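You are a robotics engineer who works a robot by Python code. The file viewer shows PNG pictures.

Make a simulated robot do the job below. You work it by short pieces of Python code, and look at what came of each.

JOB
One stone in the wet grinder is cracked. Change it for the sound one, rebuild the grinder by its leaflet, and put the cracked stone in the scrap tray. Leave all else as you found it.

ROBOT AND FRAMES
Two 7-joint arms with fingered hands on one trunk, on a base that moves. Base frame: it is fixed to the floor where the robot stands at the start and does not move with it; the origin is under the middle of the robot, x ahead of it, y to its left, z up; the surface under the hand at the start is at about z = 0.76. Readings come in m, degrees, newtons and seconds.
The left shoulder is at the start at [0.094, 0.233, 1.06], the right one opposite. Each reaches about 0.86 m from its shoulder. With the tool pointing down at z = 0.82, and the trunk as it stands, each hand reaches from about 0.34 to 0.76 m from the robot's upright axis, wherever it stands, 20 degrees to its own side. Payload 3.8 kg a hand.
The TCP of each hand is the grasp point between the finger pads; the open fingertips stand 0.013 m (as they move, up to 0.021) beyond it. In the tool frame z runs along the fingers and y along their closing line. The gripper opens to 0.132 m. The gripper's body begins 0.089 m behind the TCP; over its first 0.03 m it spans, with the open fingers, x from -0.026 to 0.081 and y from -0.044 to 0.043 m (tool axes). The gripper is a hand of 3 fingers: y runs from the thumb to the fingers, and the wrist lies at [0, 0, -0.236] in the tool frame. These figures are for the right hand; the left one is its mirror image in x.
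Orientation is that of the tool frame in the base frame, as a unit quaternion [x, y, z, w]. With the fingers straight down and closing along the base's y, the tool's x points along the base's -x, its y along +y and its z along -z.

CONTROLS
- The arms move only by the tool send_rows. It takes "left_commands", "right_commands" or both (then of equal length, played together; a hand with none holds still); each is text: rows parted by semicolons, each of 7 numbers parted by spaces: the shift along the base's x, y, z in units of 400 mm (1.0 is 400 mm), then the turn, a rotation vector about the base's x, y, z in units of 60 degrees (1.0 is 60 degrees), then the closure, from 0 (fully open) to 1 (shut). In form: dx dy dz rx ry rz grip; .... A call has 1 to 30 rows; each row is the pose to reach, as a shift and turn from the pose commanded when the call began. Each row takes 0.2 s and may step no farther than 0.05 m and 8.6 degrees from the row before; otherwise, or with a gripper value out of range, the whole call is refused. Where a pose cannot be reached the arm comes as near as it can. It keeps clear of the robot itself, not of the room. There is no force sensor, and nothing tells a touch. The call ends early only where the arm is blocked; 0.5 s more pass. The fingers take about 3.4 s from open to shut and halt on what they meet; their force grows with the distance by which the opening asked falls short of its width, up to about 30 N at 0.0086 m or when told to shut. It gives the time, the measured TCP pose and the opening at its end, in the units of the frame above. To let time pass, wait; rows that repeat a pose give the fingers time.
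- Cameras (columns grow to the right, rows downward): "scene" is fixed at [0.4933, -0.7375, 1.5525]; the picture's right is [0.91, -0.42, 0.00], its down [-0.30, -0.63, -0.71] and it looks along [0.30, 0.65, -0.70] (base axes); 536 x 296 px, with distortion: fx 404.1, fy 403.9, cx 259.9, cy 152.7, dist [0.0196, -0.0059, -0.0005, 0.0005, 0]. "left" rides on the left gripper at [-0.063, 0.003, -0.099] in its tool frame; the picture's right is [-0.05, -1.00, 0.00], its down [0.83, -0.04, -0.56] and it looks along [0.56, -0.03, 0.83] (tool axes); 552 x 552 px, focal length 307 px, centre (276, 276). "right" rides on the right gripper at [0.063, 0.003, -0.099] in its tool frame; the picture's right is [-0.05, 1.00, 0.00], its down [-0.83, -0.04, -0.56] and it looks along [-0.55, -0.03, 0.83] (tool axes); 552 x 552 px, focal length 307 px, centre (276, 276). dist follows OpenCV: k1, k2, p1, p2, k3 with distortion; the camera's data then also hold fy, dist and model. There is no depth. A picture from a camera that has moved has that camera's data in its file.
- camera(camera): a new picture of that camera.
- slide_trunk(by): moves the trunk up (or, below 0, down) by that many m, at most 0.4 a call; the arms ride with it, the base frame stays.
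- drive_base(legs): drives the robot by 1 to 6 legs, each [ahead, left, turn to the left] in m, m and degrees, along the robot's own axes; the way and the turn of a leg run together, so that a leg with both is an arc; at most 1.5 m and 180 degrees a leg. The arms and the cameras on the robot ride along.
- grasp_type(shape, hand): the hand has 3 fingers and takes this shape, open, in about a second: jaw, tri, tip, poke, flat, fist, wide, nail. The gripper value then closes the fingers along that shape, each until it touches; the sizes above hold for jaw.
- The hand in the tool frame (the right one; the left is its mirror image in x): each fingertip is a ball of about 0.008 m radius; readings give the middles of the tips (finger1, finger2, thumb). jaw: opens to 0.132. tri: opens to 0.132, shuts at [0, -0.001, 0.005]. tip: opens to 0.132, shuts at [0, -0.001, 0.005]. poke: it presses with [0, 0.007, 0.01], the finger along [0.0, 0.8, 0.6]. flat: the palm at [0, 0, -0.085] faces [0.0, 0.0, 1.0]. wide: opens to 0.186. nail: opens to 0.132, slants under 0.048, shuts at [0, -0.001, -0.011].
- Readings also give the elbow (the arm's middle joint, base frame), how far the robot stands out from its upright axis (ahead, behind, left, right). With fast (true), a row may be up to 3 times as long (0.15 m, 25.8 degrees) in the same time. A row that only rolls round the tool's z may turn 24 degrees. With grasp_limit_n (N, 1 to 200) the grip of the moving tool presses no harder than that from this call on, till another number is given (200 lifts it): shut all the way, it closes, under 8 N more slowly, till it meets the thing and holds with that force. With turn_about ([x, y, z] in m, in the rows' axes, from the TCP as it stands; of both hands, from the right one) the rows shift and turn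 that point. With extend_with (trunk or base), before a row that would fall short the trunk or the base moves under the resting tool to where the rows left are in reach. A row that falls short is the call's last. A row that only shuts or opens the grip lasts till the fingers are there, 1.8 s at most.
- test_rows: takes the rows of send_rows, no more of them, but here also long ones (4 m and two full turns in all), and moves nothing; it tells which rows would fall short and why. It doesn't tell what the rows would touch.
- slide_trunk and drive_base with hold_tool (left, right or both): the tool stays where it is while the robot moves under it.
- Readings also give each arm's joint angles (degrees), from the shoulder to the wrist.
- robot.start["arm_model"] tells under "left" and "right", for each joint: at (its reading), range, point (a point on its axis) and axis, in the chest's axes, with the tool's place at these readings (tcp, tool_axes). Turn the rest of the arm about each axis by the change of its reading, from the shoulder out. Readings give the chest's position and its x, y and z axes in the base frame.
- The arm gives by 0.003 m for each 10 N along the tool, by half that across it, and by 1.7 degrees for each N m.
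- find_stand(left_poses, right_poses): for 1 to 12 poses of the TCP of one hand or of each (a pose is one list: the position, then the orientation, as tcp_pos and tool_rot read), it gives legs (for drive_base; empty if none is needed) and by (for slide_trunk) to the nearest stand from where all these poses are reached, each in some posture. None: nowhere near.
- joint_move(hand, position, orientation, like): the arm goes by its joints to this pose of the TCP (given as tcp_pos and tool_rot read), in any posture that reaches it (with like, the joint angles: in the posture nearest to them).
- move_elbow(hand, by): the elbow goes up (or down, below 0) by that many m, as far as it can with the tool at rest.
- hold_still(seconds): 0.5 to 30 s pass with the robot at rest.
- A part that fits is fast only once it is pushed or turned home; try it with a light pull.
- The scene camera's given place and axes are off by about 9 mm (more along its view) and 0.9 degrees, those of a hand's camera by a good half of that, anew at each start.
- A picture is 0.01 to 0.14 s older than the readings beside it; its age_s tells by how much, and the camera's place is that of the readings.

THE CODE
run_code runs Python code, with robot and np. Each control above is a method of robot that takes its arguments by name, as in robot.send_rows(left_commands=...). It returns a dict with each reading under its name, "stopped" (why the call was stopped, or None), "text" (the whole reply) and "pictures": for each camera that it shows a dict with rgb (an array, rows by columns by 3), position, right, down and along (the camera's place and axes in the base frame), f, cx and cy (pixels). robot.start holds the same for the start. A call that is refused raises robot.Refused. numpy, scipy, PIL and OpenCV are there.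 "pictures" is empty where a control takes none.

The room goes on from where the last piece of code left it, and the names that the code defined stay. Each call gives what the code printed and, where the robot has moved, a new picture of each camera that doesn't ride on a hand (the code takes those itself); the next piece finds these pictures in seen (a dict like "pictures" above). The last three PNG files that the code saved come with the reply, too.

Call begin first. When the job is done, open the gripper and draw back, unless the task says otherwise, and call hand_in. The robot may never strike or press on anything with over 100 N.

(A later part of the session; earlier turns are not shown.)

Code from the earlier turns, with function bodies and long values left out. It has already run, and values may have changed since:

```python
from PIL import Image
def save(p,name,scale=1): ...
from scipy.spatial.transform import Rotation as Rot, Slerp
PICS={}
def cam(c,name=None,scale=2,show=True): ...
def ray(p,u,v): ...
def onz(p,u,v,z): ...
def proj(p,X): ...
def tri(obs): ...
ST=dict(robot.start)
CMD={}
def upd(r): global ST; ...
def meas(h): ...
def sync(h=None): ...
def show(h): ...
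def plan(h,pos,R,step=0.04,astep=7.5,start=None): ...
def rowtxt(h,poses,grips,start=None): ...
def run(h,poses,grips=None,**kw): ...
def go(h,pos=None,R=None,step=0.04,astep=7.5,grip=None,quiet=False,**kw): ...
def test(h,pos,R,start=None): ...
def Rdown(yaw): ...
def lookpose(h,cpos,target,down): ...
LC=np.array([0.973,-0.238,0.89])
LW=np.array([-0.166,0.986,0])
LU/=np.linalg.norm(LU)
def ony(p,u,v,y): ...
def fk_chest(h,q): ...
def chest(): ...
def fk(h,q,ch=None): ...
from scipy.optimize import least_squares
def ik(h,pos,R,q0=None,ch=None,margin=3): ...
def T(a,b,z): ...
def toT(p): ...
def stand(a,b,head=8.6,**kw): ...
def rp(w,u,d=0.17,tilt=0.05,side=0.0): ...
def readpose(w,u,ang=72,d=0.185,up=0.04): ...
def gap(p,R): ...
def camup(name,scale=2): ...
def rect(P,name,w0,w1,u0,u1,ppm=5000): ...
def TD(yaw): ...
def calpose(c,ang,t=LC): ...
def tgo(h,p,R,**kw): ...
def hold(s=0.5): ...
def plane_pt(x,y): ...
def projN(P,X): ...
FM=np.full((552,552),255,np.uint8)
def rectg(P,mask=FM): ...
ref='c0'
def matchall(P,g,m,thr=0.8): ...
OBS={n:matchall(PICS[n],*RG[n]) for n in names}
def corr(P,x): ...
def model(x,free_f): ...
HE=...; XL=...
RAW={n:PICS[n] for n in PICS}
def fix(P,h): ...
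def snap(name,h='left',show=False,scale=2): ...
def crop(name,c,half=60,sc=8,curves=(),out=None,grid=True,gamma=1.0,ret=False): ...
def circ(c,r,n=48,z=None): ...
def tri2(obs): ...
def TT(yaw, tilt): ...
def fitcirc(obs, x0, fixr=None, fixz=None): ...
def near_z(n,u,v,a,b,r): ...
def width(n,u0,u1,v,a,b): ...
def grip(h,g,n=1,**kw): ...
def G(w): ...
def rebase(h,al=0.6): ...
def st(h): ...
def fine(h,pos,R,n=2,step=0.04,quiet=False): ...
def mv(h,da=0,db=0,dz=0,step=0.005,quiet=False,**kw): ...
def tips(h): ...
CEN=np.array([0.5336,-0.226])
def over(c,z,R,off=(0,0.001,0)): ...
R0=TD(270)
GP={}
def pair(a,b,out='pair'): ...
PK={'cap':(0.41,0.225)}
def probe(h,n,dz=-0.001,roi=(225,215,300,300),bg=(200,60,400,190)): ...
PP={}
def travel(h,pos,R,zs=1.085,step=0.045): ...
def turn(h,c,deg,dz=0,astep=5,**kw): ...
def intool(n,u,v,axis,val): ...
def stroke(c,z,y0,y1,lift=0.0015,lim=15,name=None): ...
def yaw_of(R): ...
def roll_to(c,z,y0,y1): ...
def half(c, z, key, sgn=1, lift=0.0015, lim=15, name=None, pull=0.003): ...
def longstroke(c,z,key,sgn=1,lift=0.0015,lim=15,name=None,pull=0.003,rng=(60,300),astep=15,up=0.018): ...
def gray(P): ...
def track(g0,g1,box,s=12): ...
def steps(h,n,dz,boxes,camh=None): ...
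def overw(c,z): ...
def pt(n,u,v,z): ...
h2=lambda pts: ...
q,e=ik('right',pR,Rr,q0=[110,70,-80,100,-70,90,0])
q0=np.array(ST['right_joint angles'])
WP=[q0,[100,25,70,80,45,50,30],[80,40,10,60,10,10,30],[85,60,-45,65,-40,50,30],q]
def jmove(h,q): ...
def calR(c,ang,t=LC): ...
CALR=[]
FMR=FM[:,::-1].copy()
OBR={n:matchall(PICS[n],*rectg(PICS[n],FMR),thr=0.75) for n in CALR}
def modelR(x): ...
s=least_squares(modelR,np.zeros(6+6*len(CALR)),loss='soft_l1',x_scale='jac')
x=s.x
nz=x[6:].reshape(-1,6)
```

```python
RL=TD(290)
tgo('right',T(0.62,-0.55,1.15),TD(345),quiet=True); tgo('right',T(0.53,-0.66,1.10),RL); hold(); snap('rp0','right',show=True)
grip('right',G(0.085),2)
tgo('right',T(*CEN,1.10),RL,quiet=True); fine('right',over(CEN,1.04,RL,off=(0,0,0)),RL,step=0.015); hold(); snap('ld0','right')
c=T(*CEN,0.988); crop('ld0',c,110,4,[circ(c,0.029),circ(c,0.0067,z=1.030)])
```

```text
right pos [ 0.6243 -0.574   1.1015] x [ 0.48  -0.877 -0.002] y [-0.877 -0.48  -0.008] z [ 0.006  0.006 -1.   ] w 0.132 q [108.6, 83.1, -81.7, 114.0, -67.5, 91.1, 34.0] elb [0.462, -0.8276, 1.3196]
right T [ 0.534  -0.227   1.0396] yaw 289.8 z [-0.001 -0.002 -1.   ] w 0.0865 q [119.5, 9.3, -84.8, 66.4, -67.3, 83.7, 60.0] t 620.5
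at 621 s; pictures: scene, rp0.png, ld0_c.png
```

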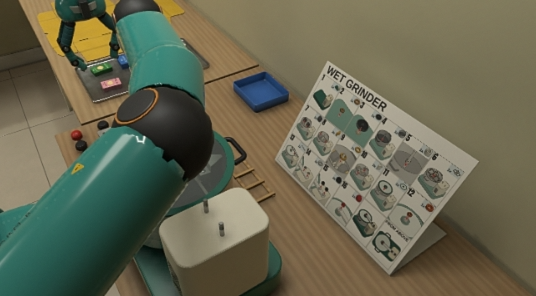

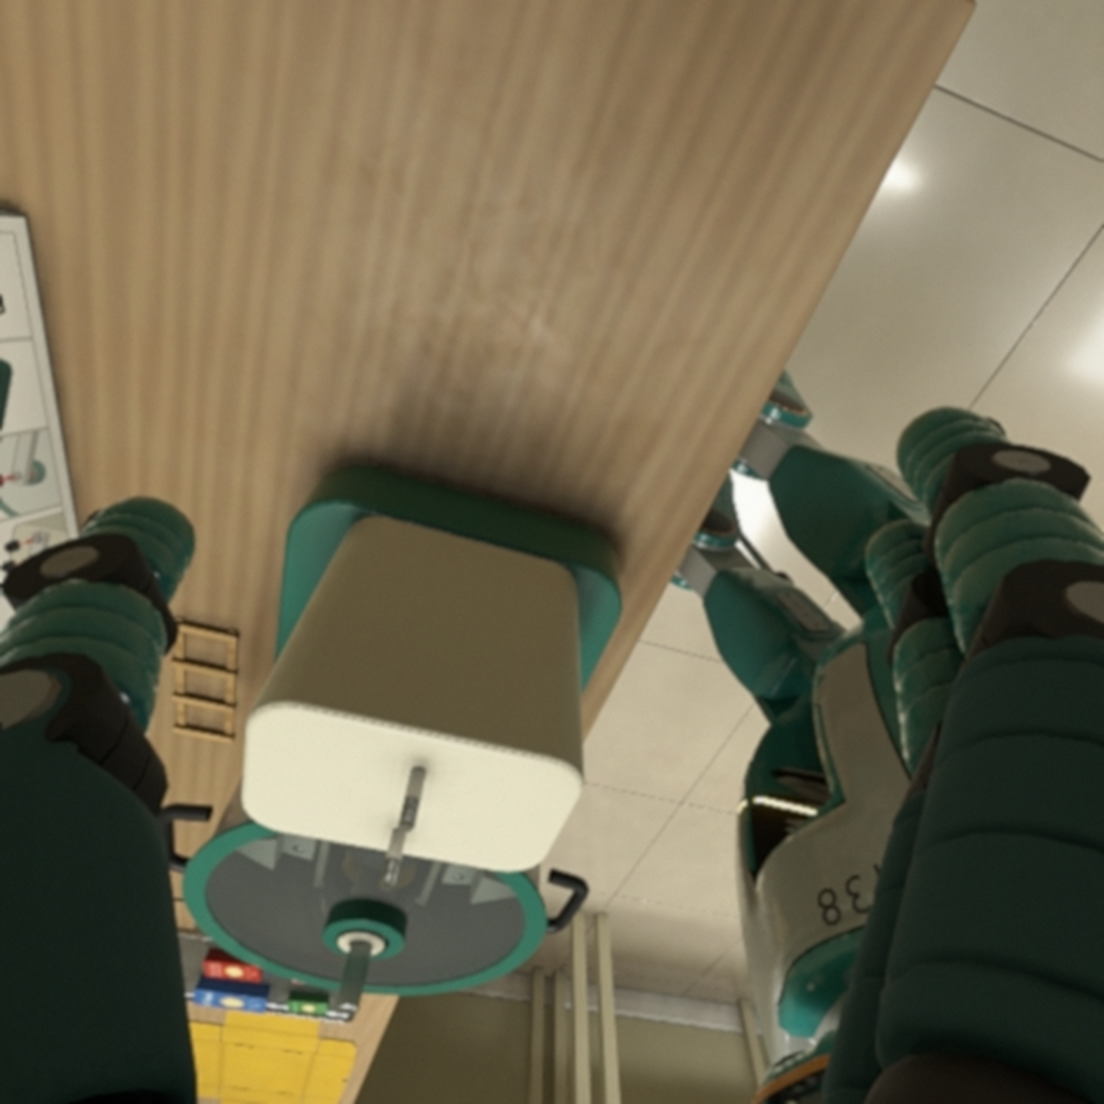

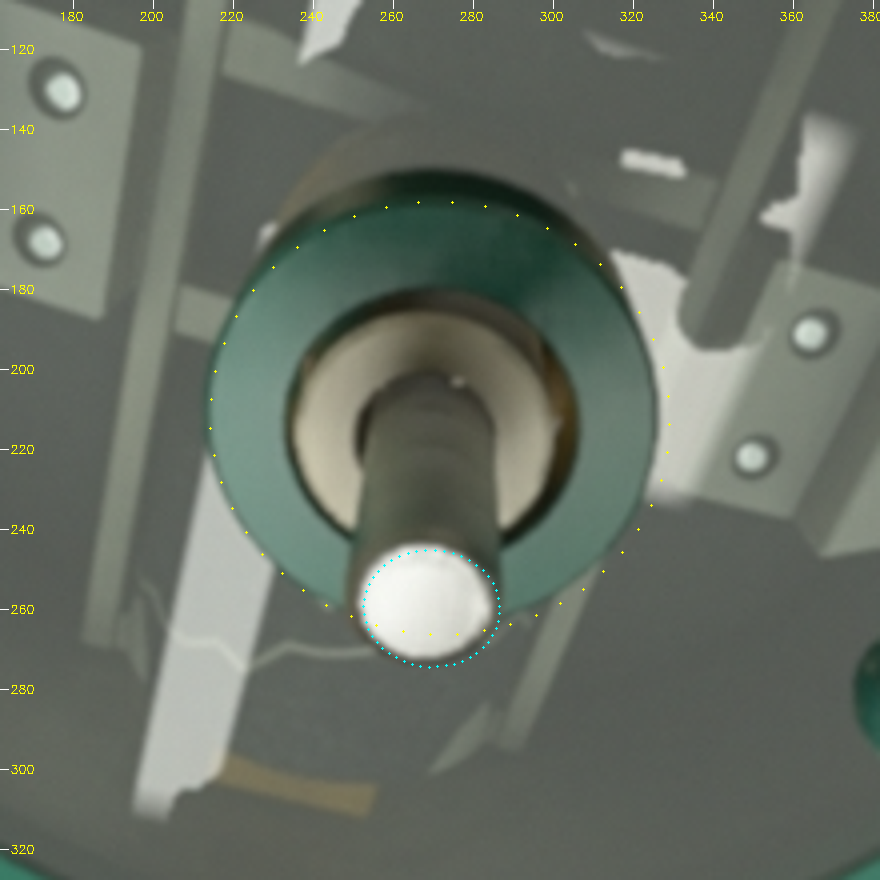

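```python
print(pt('rp0',975,0,0.76),pt('rp0',480,490,0.76))
LOFF=(0,0.0003,0)
fine('right',over(CEN,0.9875,RL,off=LOFF),RL,step=0.008)
grip('right',G(0.066),1)
print(grip('right',1.0,3,grasp_limit_n=22)); st('right'); snap('ld1','right'); GP['lid']=(CMD['right'],meas('right'))
mv('right',dz=0.01,step=0.002); snap('ld2','right'); snap('ld2l',show=False)
pair(crop('ld1',(270,260),90,4,gamma=0.8,ret=True),crop('ld2',(270,260),90,4,gamma=0.8,ret=True)); crop('ld2l',T(*CEN,0.98),130,4)
```

```text
[ 0.3544 -0.8432  0.76  ] [ 0.5341 -0.4774  0.76  ]
right T [ 0.5336 -0.226   0.9889] yaw 289.8 z [-0.001 -0.002 -1.   ] w 0.0865 q [115.4, 7.6, -87.8, 67.8, -70.3, 79.1, 61.2] t 623.9
(0.0452, array([[ 0.0122,  0.0293,  0.0039],
       [-0.0118,  0.0308,  0.0043],
       [-0.0004, -0.0288,  0.0031]]))
right T [ 0.5337 -0.2261  0.9887] yaw 289.8 z [-0.001 -0.002 -1.   ] w 0.0452 q [115.4, 7.6, -87.8, 67.8, -70.3, 79.1, 61.2] t 627.1
right T [ 0.5329 -0.225   0.9988] yaw 289.7 z [ 0.005  0.006 -1.   ] w 0.0441 q [116.2, 8.4, -87.1, 68.3, -70.0, 79.5, 61.3] t 628.7
at 629 s; pictures: scene, pair.png, ld2l_c.png
```

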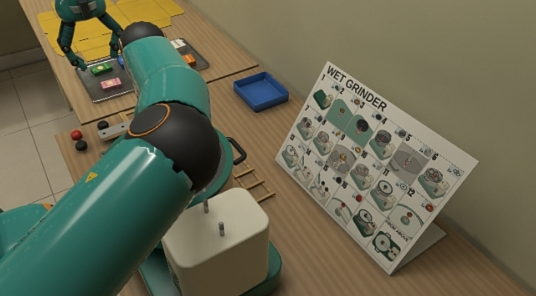

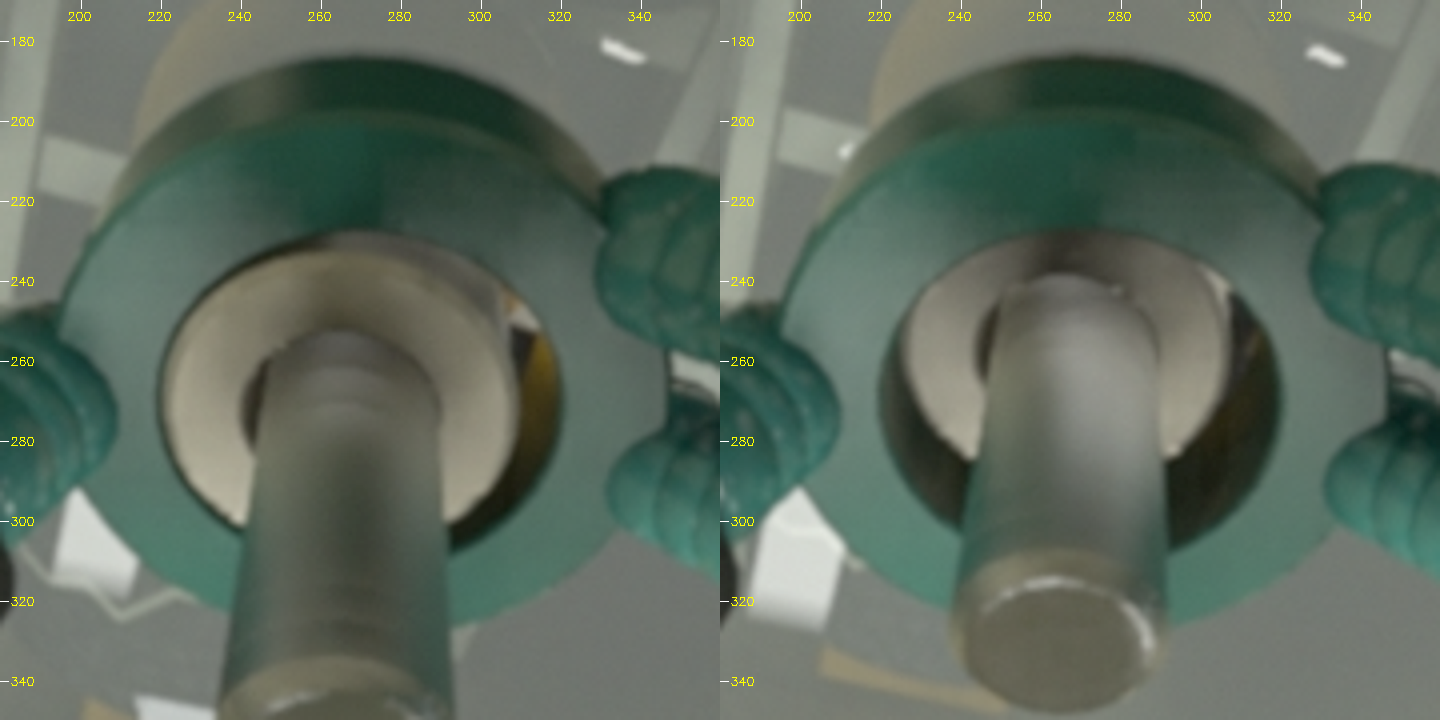

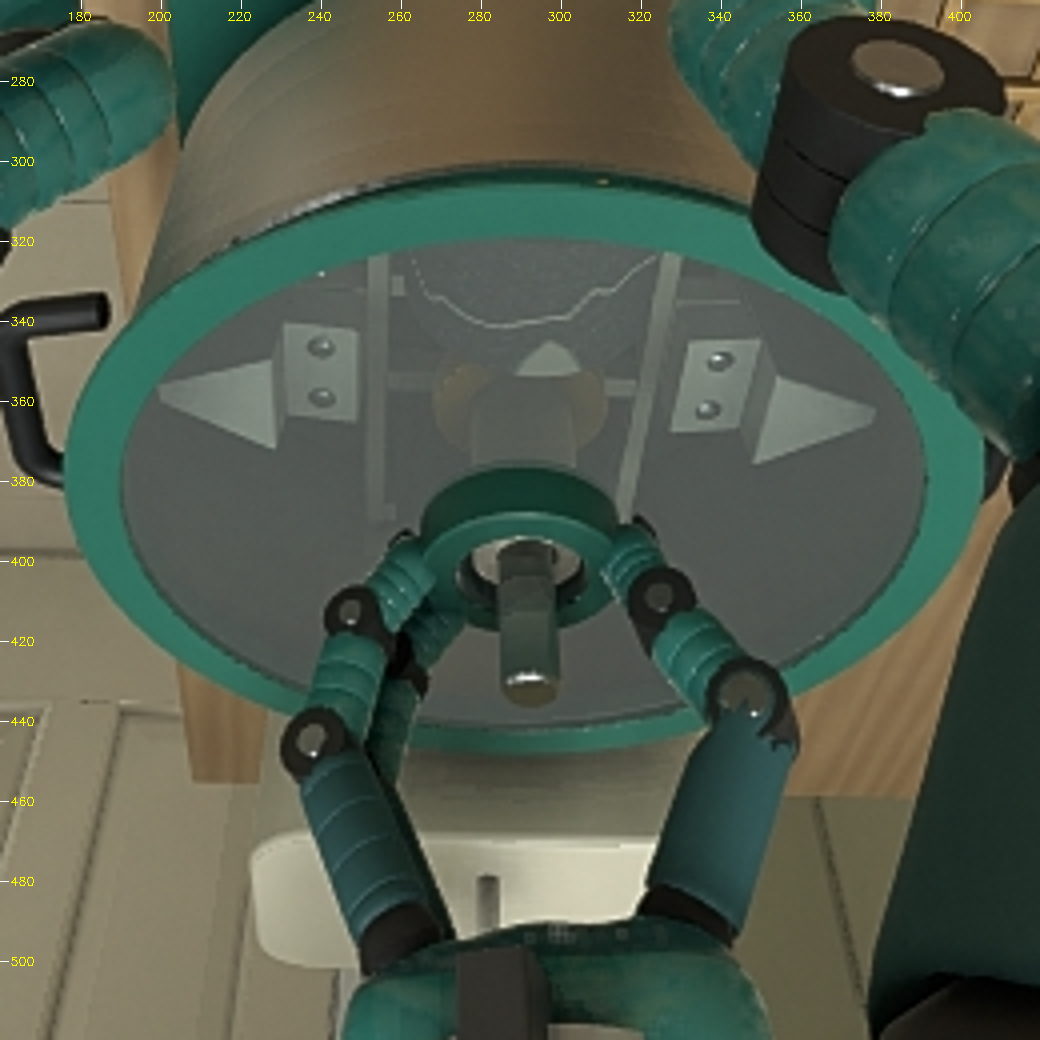

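```python
hold(3); snap('ld3','right'); print(track(gray(PICS['ld2']),gray(PICS['ld3']),(230,178,310,232)),ST['right_gripper_width'],ST['right_fingertips'])
ims=[]
for i,dz in enumerate((0.02,0.03,0.03)):
    mv('right',dz=dz,step=0.004); snap('ld%d'%(4+i),'right'); print(track(gray(PICS['ld2']),gray(PICS['ld%d'%(4+i)]),(230,178,310,232))); ims.append(crop('ld%d'%(4+i),(270,250),80,3,gamma=0.8,ret=True))
Image.fromarray(np.hstack(ims)).save('pair.png'); snap('ld7l',show=True)
```

```text
[-0.05 -0.01  1.  ] 0.0441 [[0.0132, 0.0282, 0.0047], [-0.0115, 0.0313, 0.0043], [-0.0004, -0.0288, 0.0031]]
right T [ 0.5347 -0.2271  1.0171] yaw 289.8 z [ 0.004  0.002 -1.   ] w 0.0441 q [117.7, 9.0, -85.9, 67.8, -68.9, 81.3, 60.8] t 633.3
[-1.18 -1.38  0.89]
right T [ 0.5332 -0.225   1.0495] yaw 289.8 z [ 0.004  0.005 -1.   ] w 0.0441 q [120.0, 9.7, -84.1, 66.3, -67.1, 84.2, 59.9] t 635.4
[-0.34 -0.46  0.96]
right T [ 0.5358 -0.2254  1.0785] yaw 289.8 z [ 0.004  0.002 -1.   ] w 0.044 q [122.3, 10.2, -82.5, 64.4, -65.5, 87.1, 58.8] t 637.4
[-4.29 -2.67  0.84]
at 637 s; pictures: scene, pair.png, ld7l.png
```

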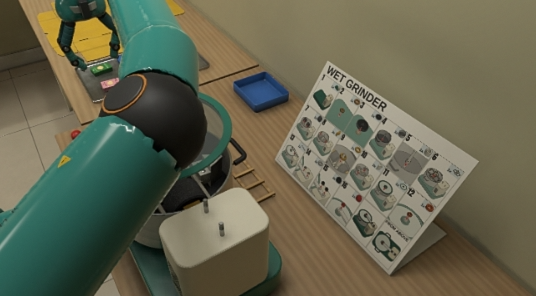

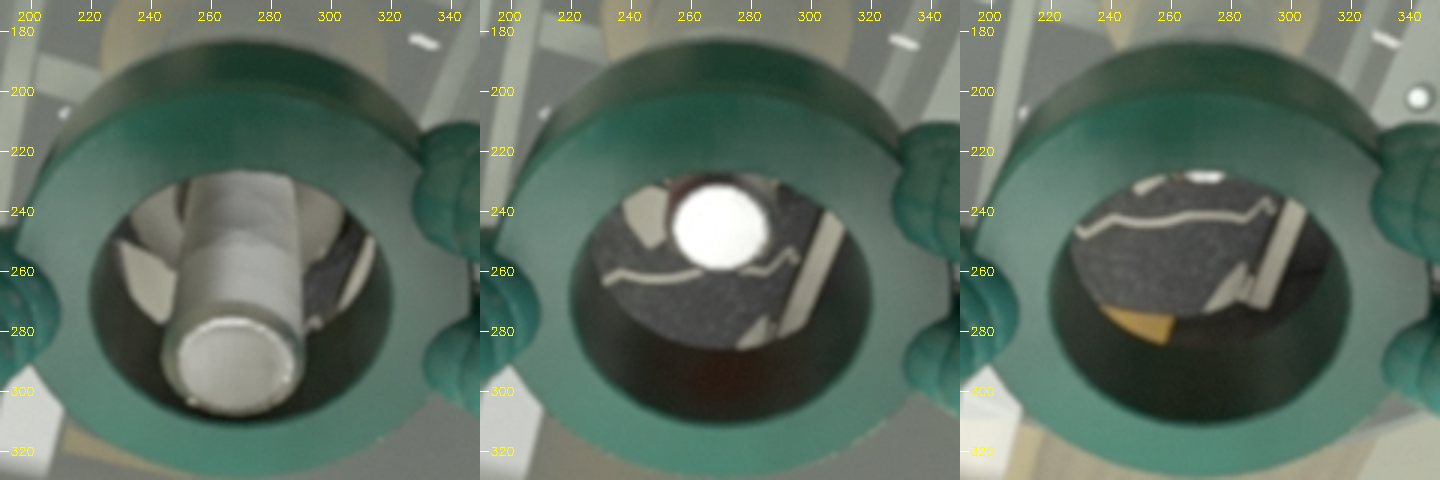

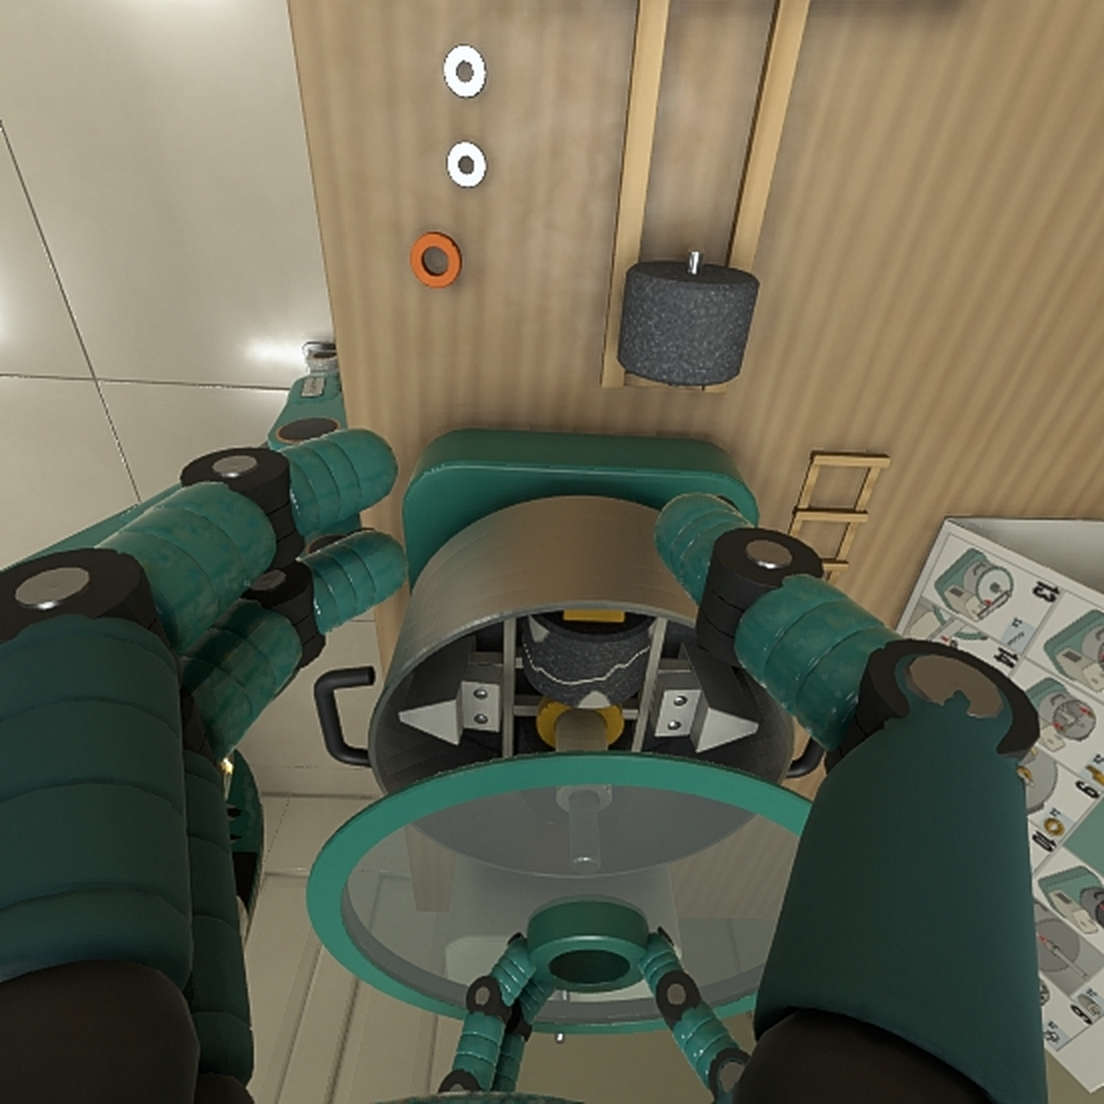

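```python
mv('right',dz=0.018,step=0.006)
PK['lid']=(0.53,-0.665)
go('right',T(*PK['lid'],1.096),RL,step=0.025,quiet=True); st('right')
print(test('right',T(*PK['lid'],0.78),RL))
go('right',T(*PK['lid'],0.82),RL,step=0.025,quiet=True); fine('right',T(*PK['lid'],0.80),RL,step=0.008); snap('lp0','right',show=True)
```

```text
right T [ 0.534  -0.2264  1.0971] yaw 289.8 z [ 0.004  0.005 -1.   ] w 0.044 q [123.8, 10.4, -81.4, 62.7, -64.5, 89.0, 57.9] t 638.5
right T [ 0.5301 -0.6656  1.0955] yaw 290.0 z [ 0.001  0.004 -1.   ] w 0.044 q [108.8, 84.0, -82.4, 114.4, -67.6, 90.9, 33.6] t 642.6
every row is in reach
right fingertips at the last pose, as now bent (base frame): [[0.605, -0.602, 0.775], [0.591, -0.583, 0.776], [0.649, -0.564, 0.778]]
right T [ 0.5299 -0.6651  0.8004] yaw 290.3 z [ 0.003  0.    -1.   ] w 0.0439 q [79.6, 69.6, -97.9, 112.0, -100.3, 59.0, 41.8] t 647.1
at 647 s; pictures: scene, lp0.png
```

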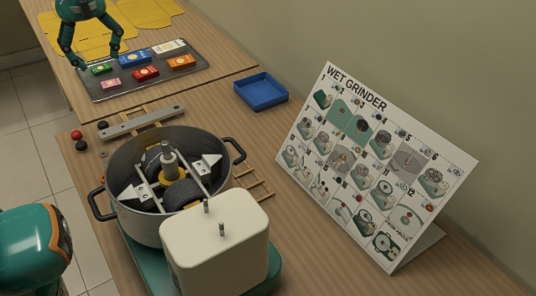

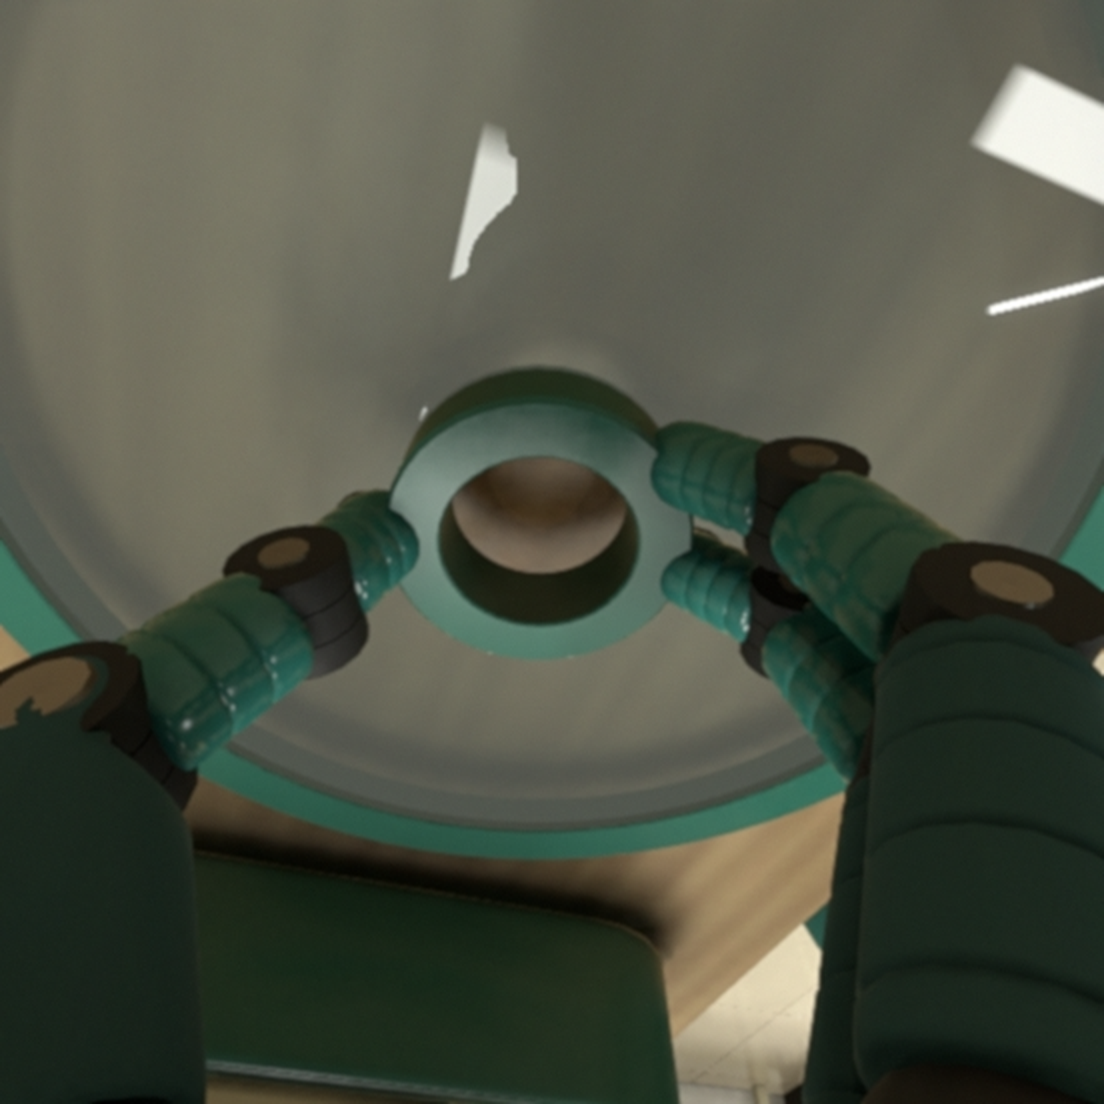

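```python
mv('right',dz=-0.005,step=0.003)
steps('right',6,-0.0015,[(295,445,345,500),(230,222,310,320)])
```

```text
right T [ 0.5309 -0.6644  0.794 ] yaw 290.3 z [ 0.001  0.002 -1.   ] w 0.0436 q [79.1, 68.9, -98.0, 111.3, -100.8, 58.6, 41.9] t 647.8
cmd 0.7935 meas 0.7928 w 0.0436 [0.35 1.11 1.  ] [-0.05  0.09  0.99]
cmd 0.7920 meas 0.7905 w 0.0436 [0.44 3.88 1.  ] [-0.17  0.33  0.94]
cmd 0.7905 meas 0.7900 w 0.0436 [0.62 5.42 1.  ] [-0.24  0.38  0.9 ]
cmd 0.7890 meas 0.7894 w 0.0436 [0.72 7.08 1.  ] [-0.71  0.58  0.84]
cmd 0.7875 meas 0.7873 w 0.0435 [0.31 8.2  1.  ] [-0.92  0.73  0.81]
cmd 0.7860 meas 0.7871 w 0.0435 [0.53 8.76 1.  ] [-0.83  1.16  0.81]
at 651 s; pictures: scene
```

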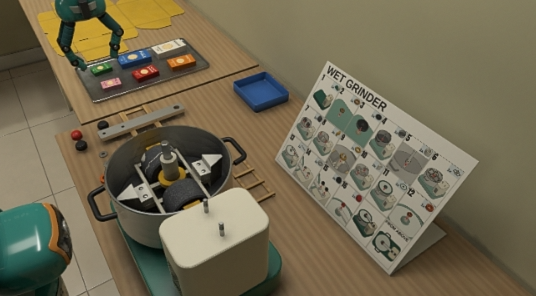

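```python
mv('right',dz=0.0008,quiet=True)
print(grip('right',G(0.08),2)); st('right'); PP['lid']=(CMD['right'],meas('right')); snap('lp1','right')
mv('right',dz=0.04,step=0.008); go('right',T(0.53,-0.70,1.08),RL,quiet=True)
grip('left',0,1)
go('left',T(0.534,-0.21,1.08),R0,quiet=True); hold(); snap('i1',show=True)
go('left',T(0.534,-0.18,1.07),TD(180),quiet=True); hold(); snap('i2',show=True)
go('left',T(0.534,-0.21,1.08),TD(100),quiet=True); hold(); snap('i3',show=True)
```

```text
(0.0822, array([[ 0.0127,  0.0481,  0.0048],
       [-0.0115,  0.0489,  0.0051],
       [ 0.0004, -0.0488,  0.0046]]))
right T [ 0.5288 -0.6638  0.7856] yaw 290.2 z [ 0.002 -0.001 -1.   ] w 0.0822 q [78.1, 68.2, -98.1, 110.5, -101.6, 58.0, 42.0] t 652.6
right T [ 0.5294 -0.6648  0.8269] yaw 290.3 z [ 0.001  0.002 -1.   ] w 0.0808 q [82.8, 71.8, -97.5, 114.4, -97.6, 61.0, 41.3] t 654.2
at 666 s; pictures: scene, i1.png, i2.png, i3.png
```

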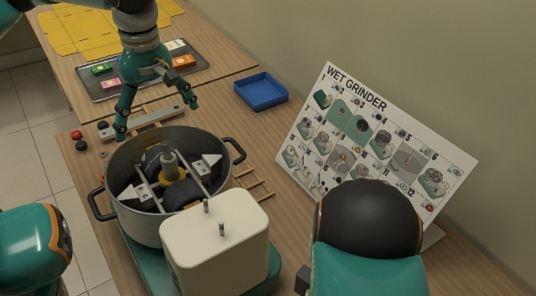

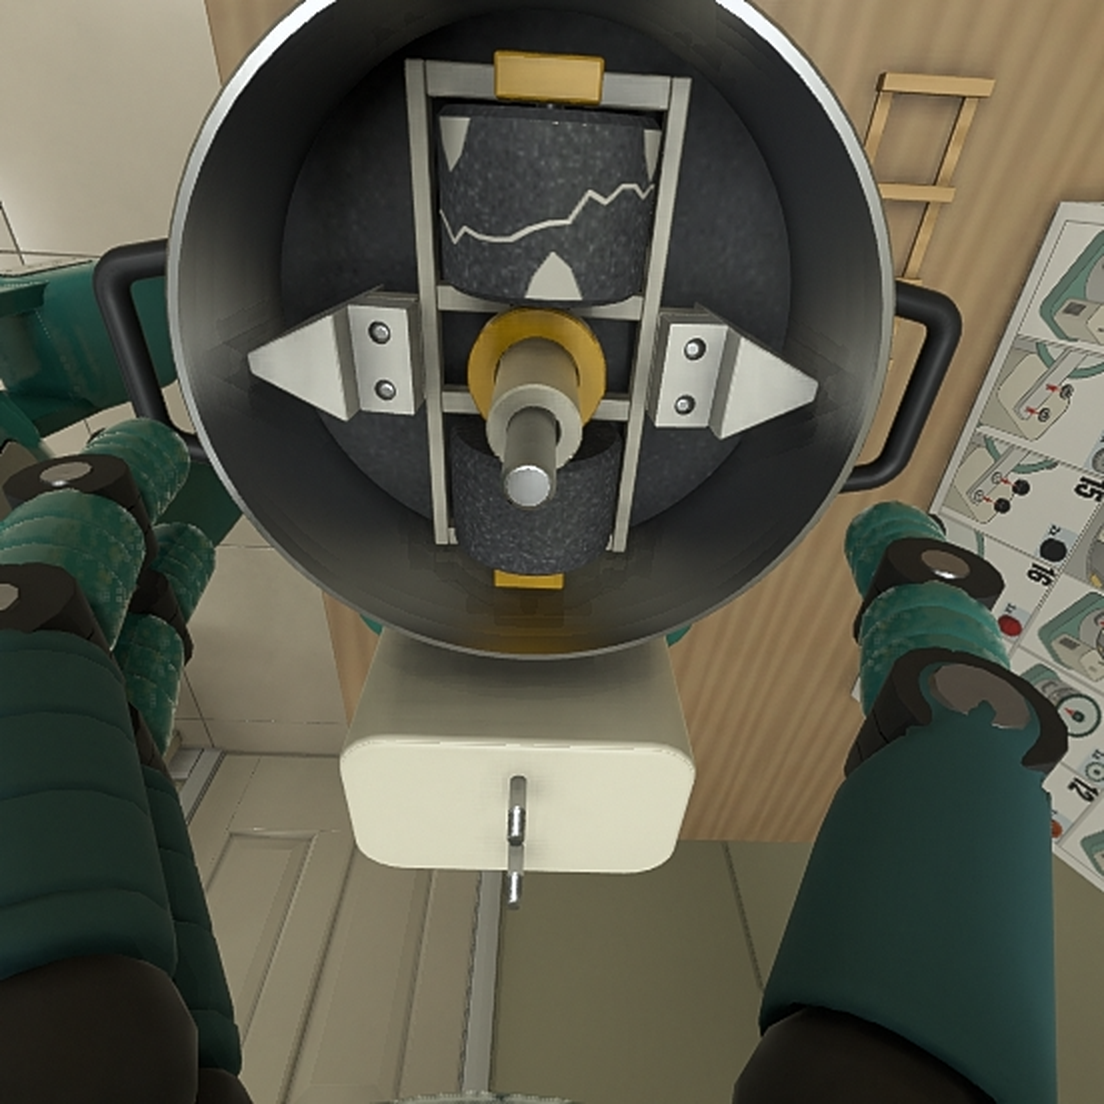

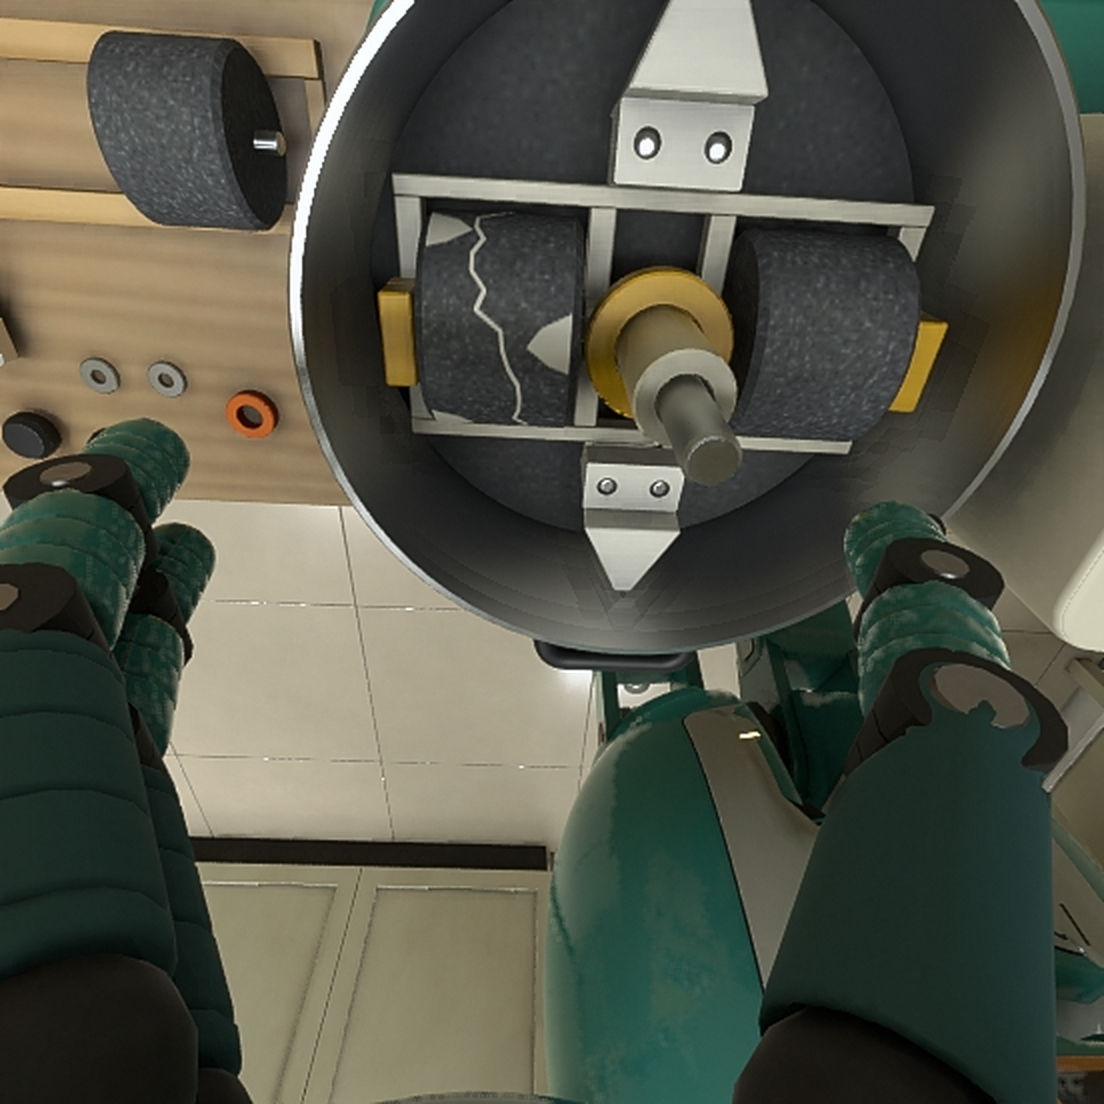

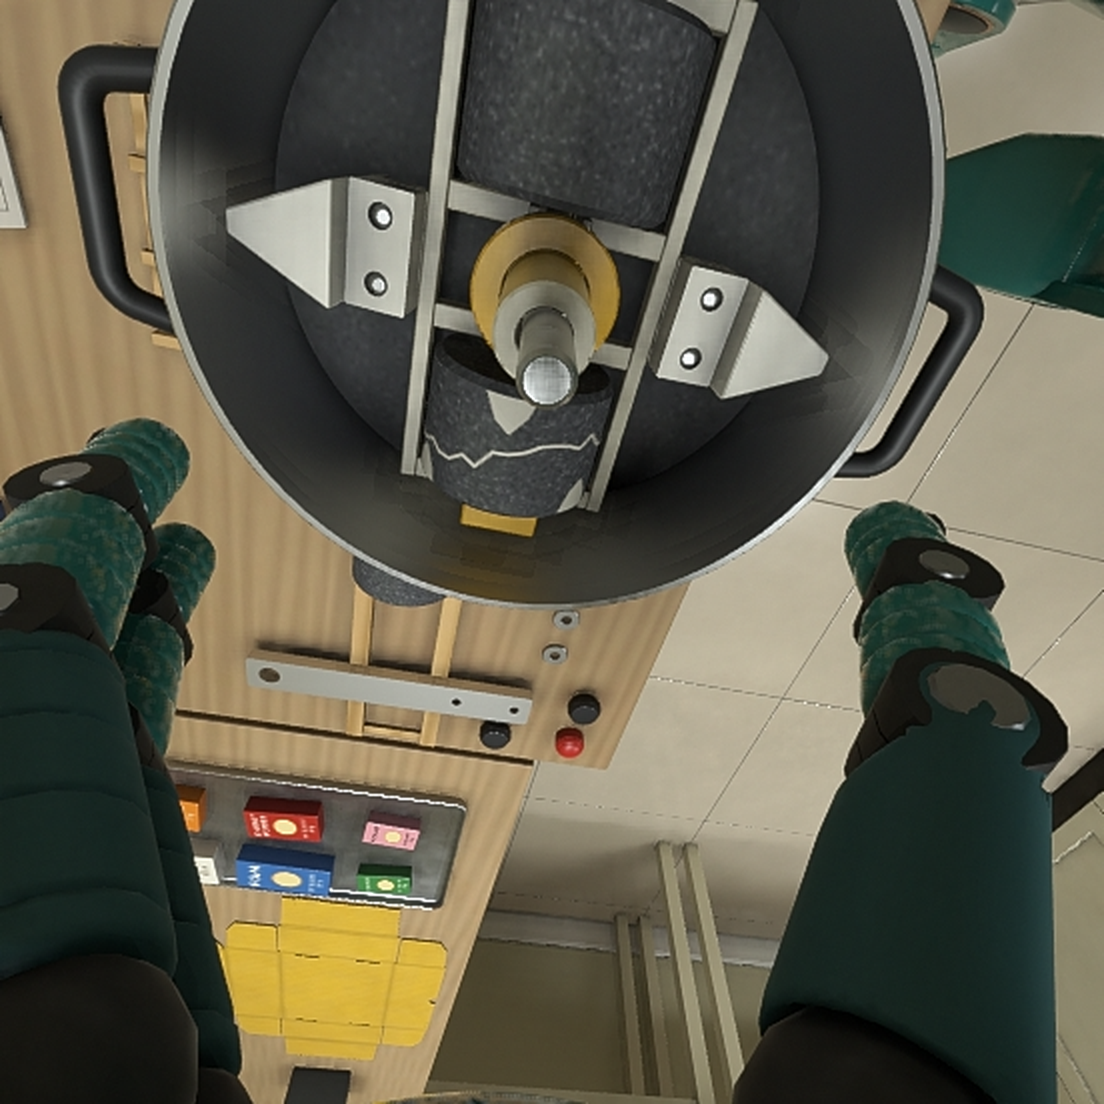

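```python
for nm,o in dict(
 rivN1=[('i1',378,332),('i2',606,486),('i3',689,358)],rivN2=[('i1',384,389),('i2',660,488),('i3',711,298)],
 rivF1=[('i1',694,349),('i2',646,145),('i3',376,284)],rivF2=[('i1',685,404),('i2',717,148),('i3',381,215)],
 frNL=[('i1',405,59),('i2',411,433),('i3',599,512)],frFL=[('i1',691,77),('i2',392,174),('i3',401,474)],
 frNR=[('i1',434,545),('i2',850,453)],frFR=[('i1',625,551),('i2',935,207)],
 clipNO=[('i1',497,51),('i2',385,386),('i3',533,536)],clipFO=[('i1',604,57),('i2',378,293),('i3',461,524)],
 clipNI=[('i1',495,100),('i2',416,386)],clipFI=[('i1',602,105),('i2',411,293)],
 chip=[('i1',554,252),('i2',527,347),('i3',509,435)],
 shaft=[('i1',528,485),('i2',712,461),('i3',547,380)],
 scrN=[('i1',249,362),('i2',623,590),('i3',827,358)],scrF=[('i1',817,388),('i3',227,218)],
 scrNc=[('i1',332,311),('i2',584,529),('i3',722,398)],scrNb=[('i1',408,308),('i2',588,463),('i3',657,377)]).items():
    print(nm,*tri2(o))
print('ring',fitcirc([('i1',h2([(468,375),(606,375),(537,309)])),('i2',h2([(589,340),(660,267),(733,335),(610,400)])),('i3',h2([(471,285),(620,290),(548,214)]))],[0.5336,-0.226,0.92,0.029]))
print('rim',fitcirc([('i1',h2([(166,270),(895,270),(525,659)])),('i2',h2([(290,280),(1085,200),(660,651)])),('i3',h2([(147,180),(945,190),(530,608)]))],[0.5336,-0.226,0.97,0.128]))
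go('left',T(0.534,-0.15,1.06),TD(180),quiet=True)
go('left',T(0.534,-0.135,1.02),TD(270),quiet=True); hold(); snap('i4',show=True)
```

```text
rivN1 [ 0.4699 -0.2126  0.9247] [[1.2, -0.2], [0.3, -0.2], [1.4, 0.6]]
rivN2 [ 0.4696 -0.2371  0.9239] [[1.0, 0.1], [-0.2, -0.2], [1.2, 0.3]]
rivF1 [ 0.5999 -0.2131  0.9255] [[0.3, -0.0], [0.6, -0.9], [1.0, 0.6]]
rivF2 [ 0.6002 -0.2373  0.9243] [[-0.0, -0.0], [0.6, -0.9], [0.6, 0.6]]
frNL [ 0.4842 -0.1227  0.9078] [[0.1, -0.4], [0.5, -0.4], [0.3, 0.4]]
frFL [ 0.5859 -0.1231  0.9085] [[0.5, 0.4], [-0.3, -0.3], [0.6, 0.1]]
frNR [ 0.4822 -0.3298  0.9048] [[0.1, -0.3], [0.4, 0.2]]
frFR [ 0.5854 -0.3255  0.9105] [[0.0, -0.0], [0.0, 0.0]]
clipNO [ 0.5185 -0.1218  0.9417] [[-0.6, -0.3], [0.9, -0.9], [0.1, 0.7]]
clipFO [ 0.5519 -0.1221  0.9424] [[0.2, 0.6], [-0.3, -0.6], [0.5, 0.2]]
clipNI [ 0.5186 -0.1337  0.9433] [[0.4, -0.9], [0.6, 0.4]]
clipFI [ 0.5522 -0.1338  0.9429] [[-0.1, 0.1], [-0.1, -0.1]]
chip [ 0.5391 -0.1753  0.9547] [[-0.0, 0.1], [0.0, -0.3], [0.2, 0.2]]
shaft [ 0.5341 -0.2249  1.0296] [[0.6, 0.2], [0.0, -0.5], [1.1, 0.5]]
scrN [ 0.4163 -0.2261  0.9306] [[0.3, 0.3], [0.3, -1.0], [1.2, 1.1]]
scrF [ 0.6534 -0.2253  0.9308] [[0.2, 0.0], [0.2, 0.0]]
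scrNc [ 0.4552 -0.2028  0.9374] [[-0.2, 0.6], [-0.0, -1.0], [0.6, 0.7]]
scrNb [ 0.4822 -0.2027  0.9268] [[-0.2, 0.5], [-0.3, -0.4], [0.1, 0.1]]
ring (array([ 0.5355, -0.2257,  0.935 ,  0.0279]), array([ 1.4, -0.2, -0.6, -0.6,  1. , -0.5, -0.6,  0.7,  0.4, -0.8]))
rim (array([ 0.5344, -0.2252,  0.9665,  0.127 ]), array([ 1.7,  0.6,  0.9, -1.3, -0.7, -0.4,  0.4, -0.5, -0.3]))
at 672 s; pictures: scene, i4.png
```

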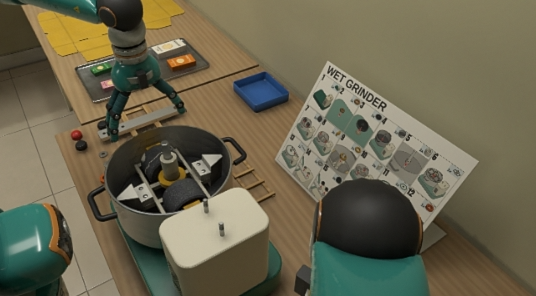

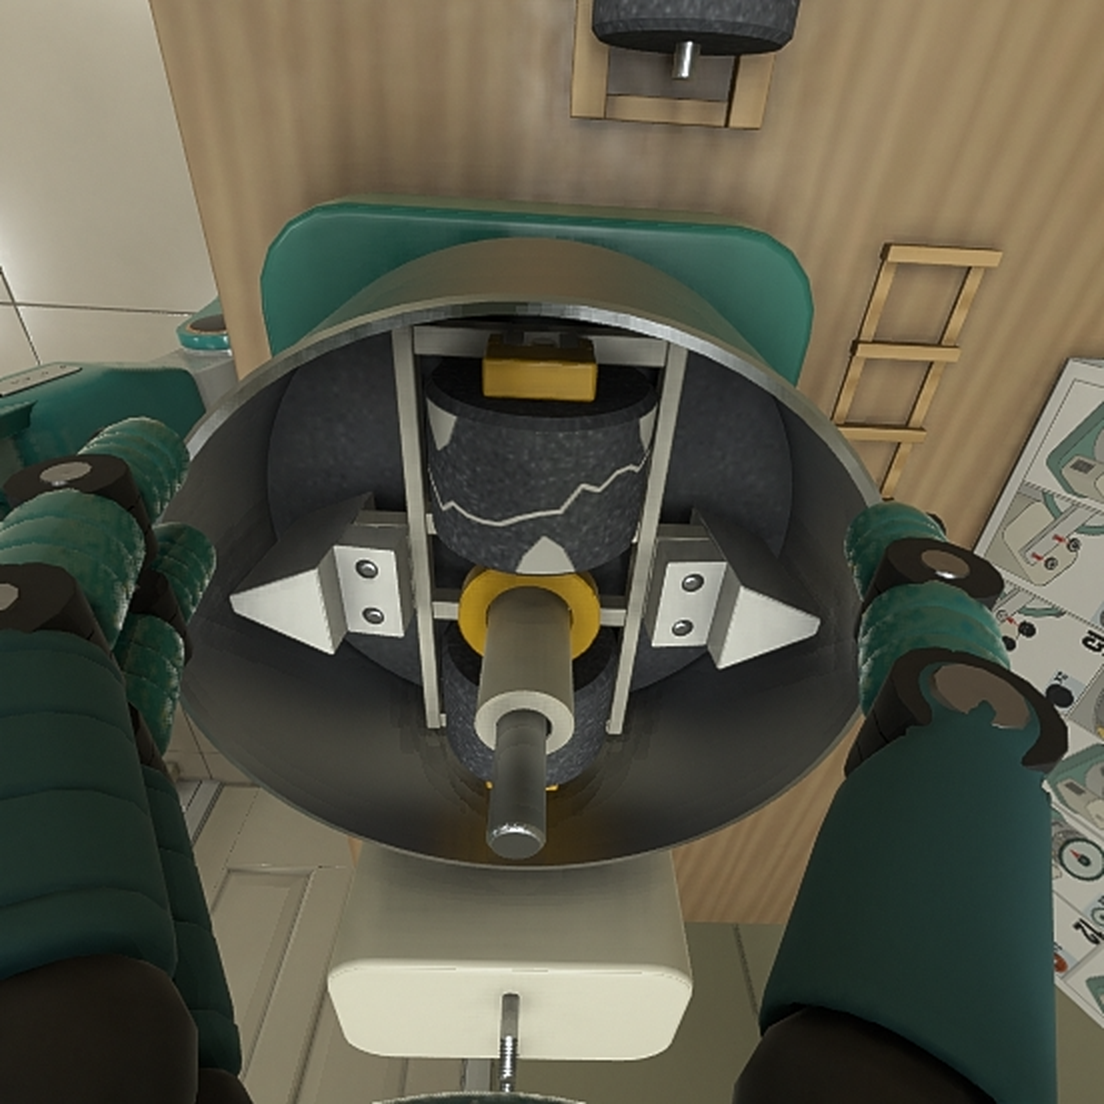

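```python
CEN=np.array([0.5346,-0.2253])
go('left',T(0.534,-0.135,1.06),TD(270),quiet=True)
R=TT(335,18); go('left',T(0.47,-0.185,1.06),R,quiet=True); tgo('left',T(0.47,-0.19,1.005),R); hold(); snap('i5')
crop('i5',T(0.5346,-0.19,0.925),110,5,[circ(T(*CEN,0.935),0.028)],gamma=0.7)
go('left',T(0.47,-0.185,1.06),R,quiet=True); go('left',T(0.55,-0.18,1.065),TD(260),quiet=True)
R=TT(190,10); go('left',T(0.60,-0.21,1.06),R,quiet=True); tgo('left',T(0.60,-0.21,1.0),R); hold(); snap('i6')
crop('i6',T(0.5346,-0.19,0.925),110,5,[circ(T(*CEN,0.935),0.028)],gamma=0.7)
```

```text
left pos [ 0.4932 -0.1169  1.0069] x [ 0.911 -0.267  0.315] y [-0.281 -0.96  -0.001] z [ 0.303 -0.087 -0.949] w 0.1306 q [44.3, 56.3, -13.7, 143.9, -102.0, 113.0, 139.4] elb [0.3268, 0.1329, 1.064]
left pos [ 0.6246 -0.1181  1.    ] x [-0.933 -0.314  0.176] y [-0.319  0.948 -0.001] z [-0.166 -0.058 -0.984] w 0.1306 q [86.9, 56.1, -66.0, 90.5, -78.4, 98.5, -26.5] elb [0.4299, 0.0812, 1.2125]
at 684 s; pictures: scene, i5_c.png, i6_c.png
```

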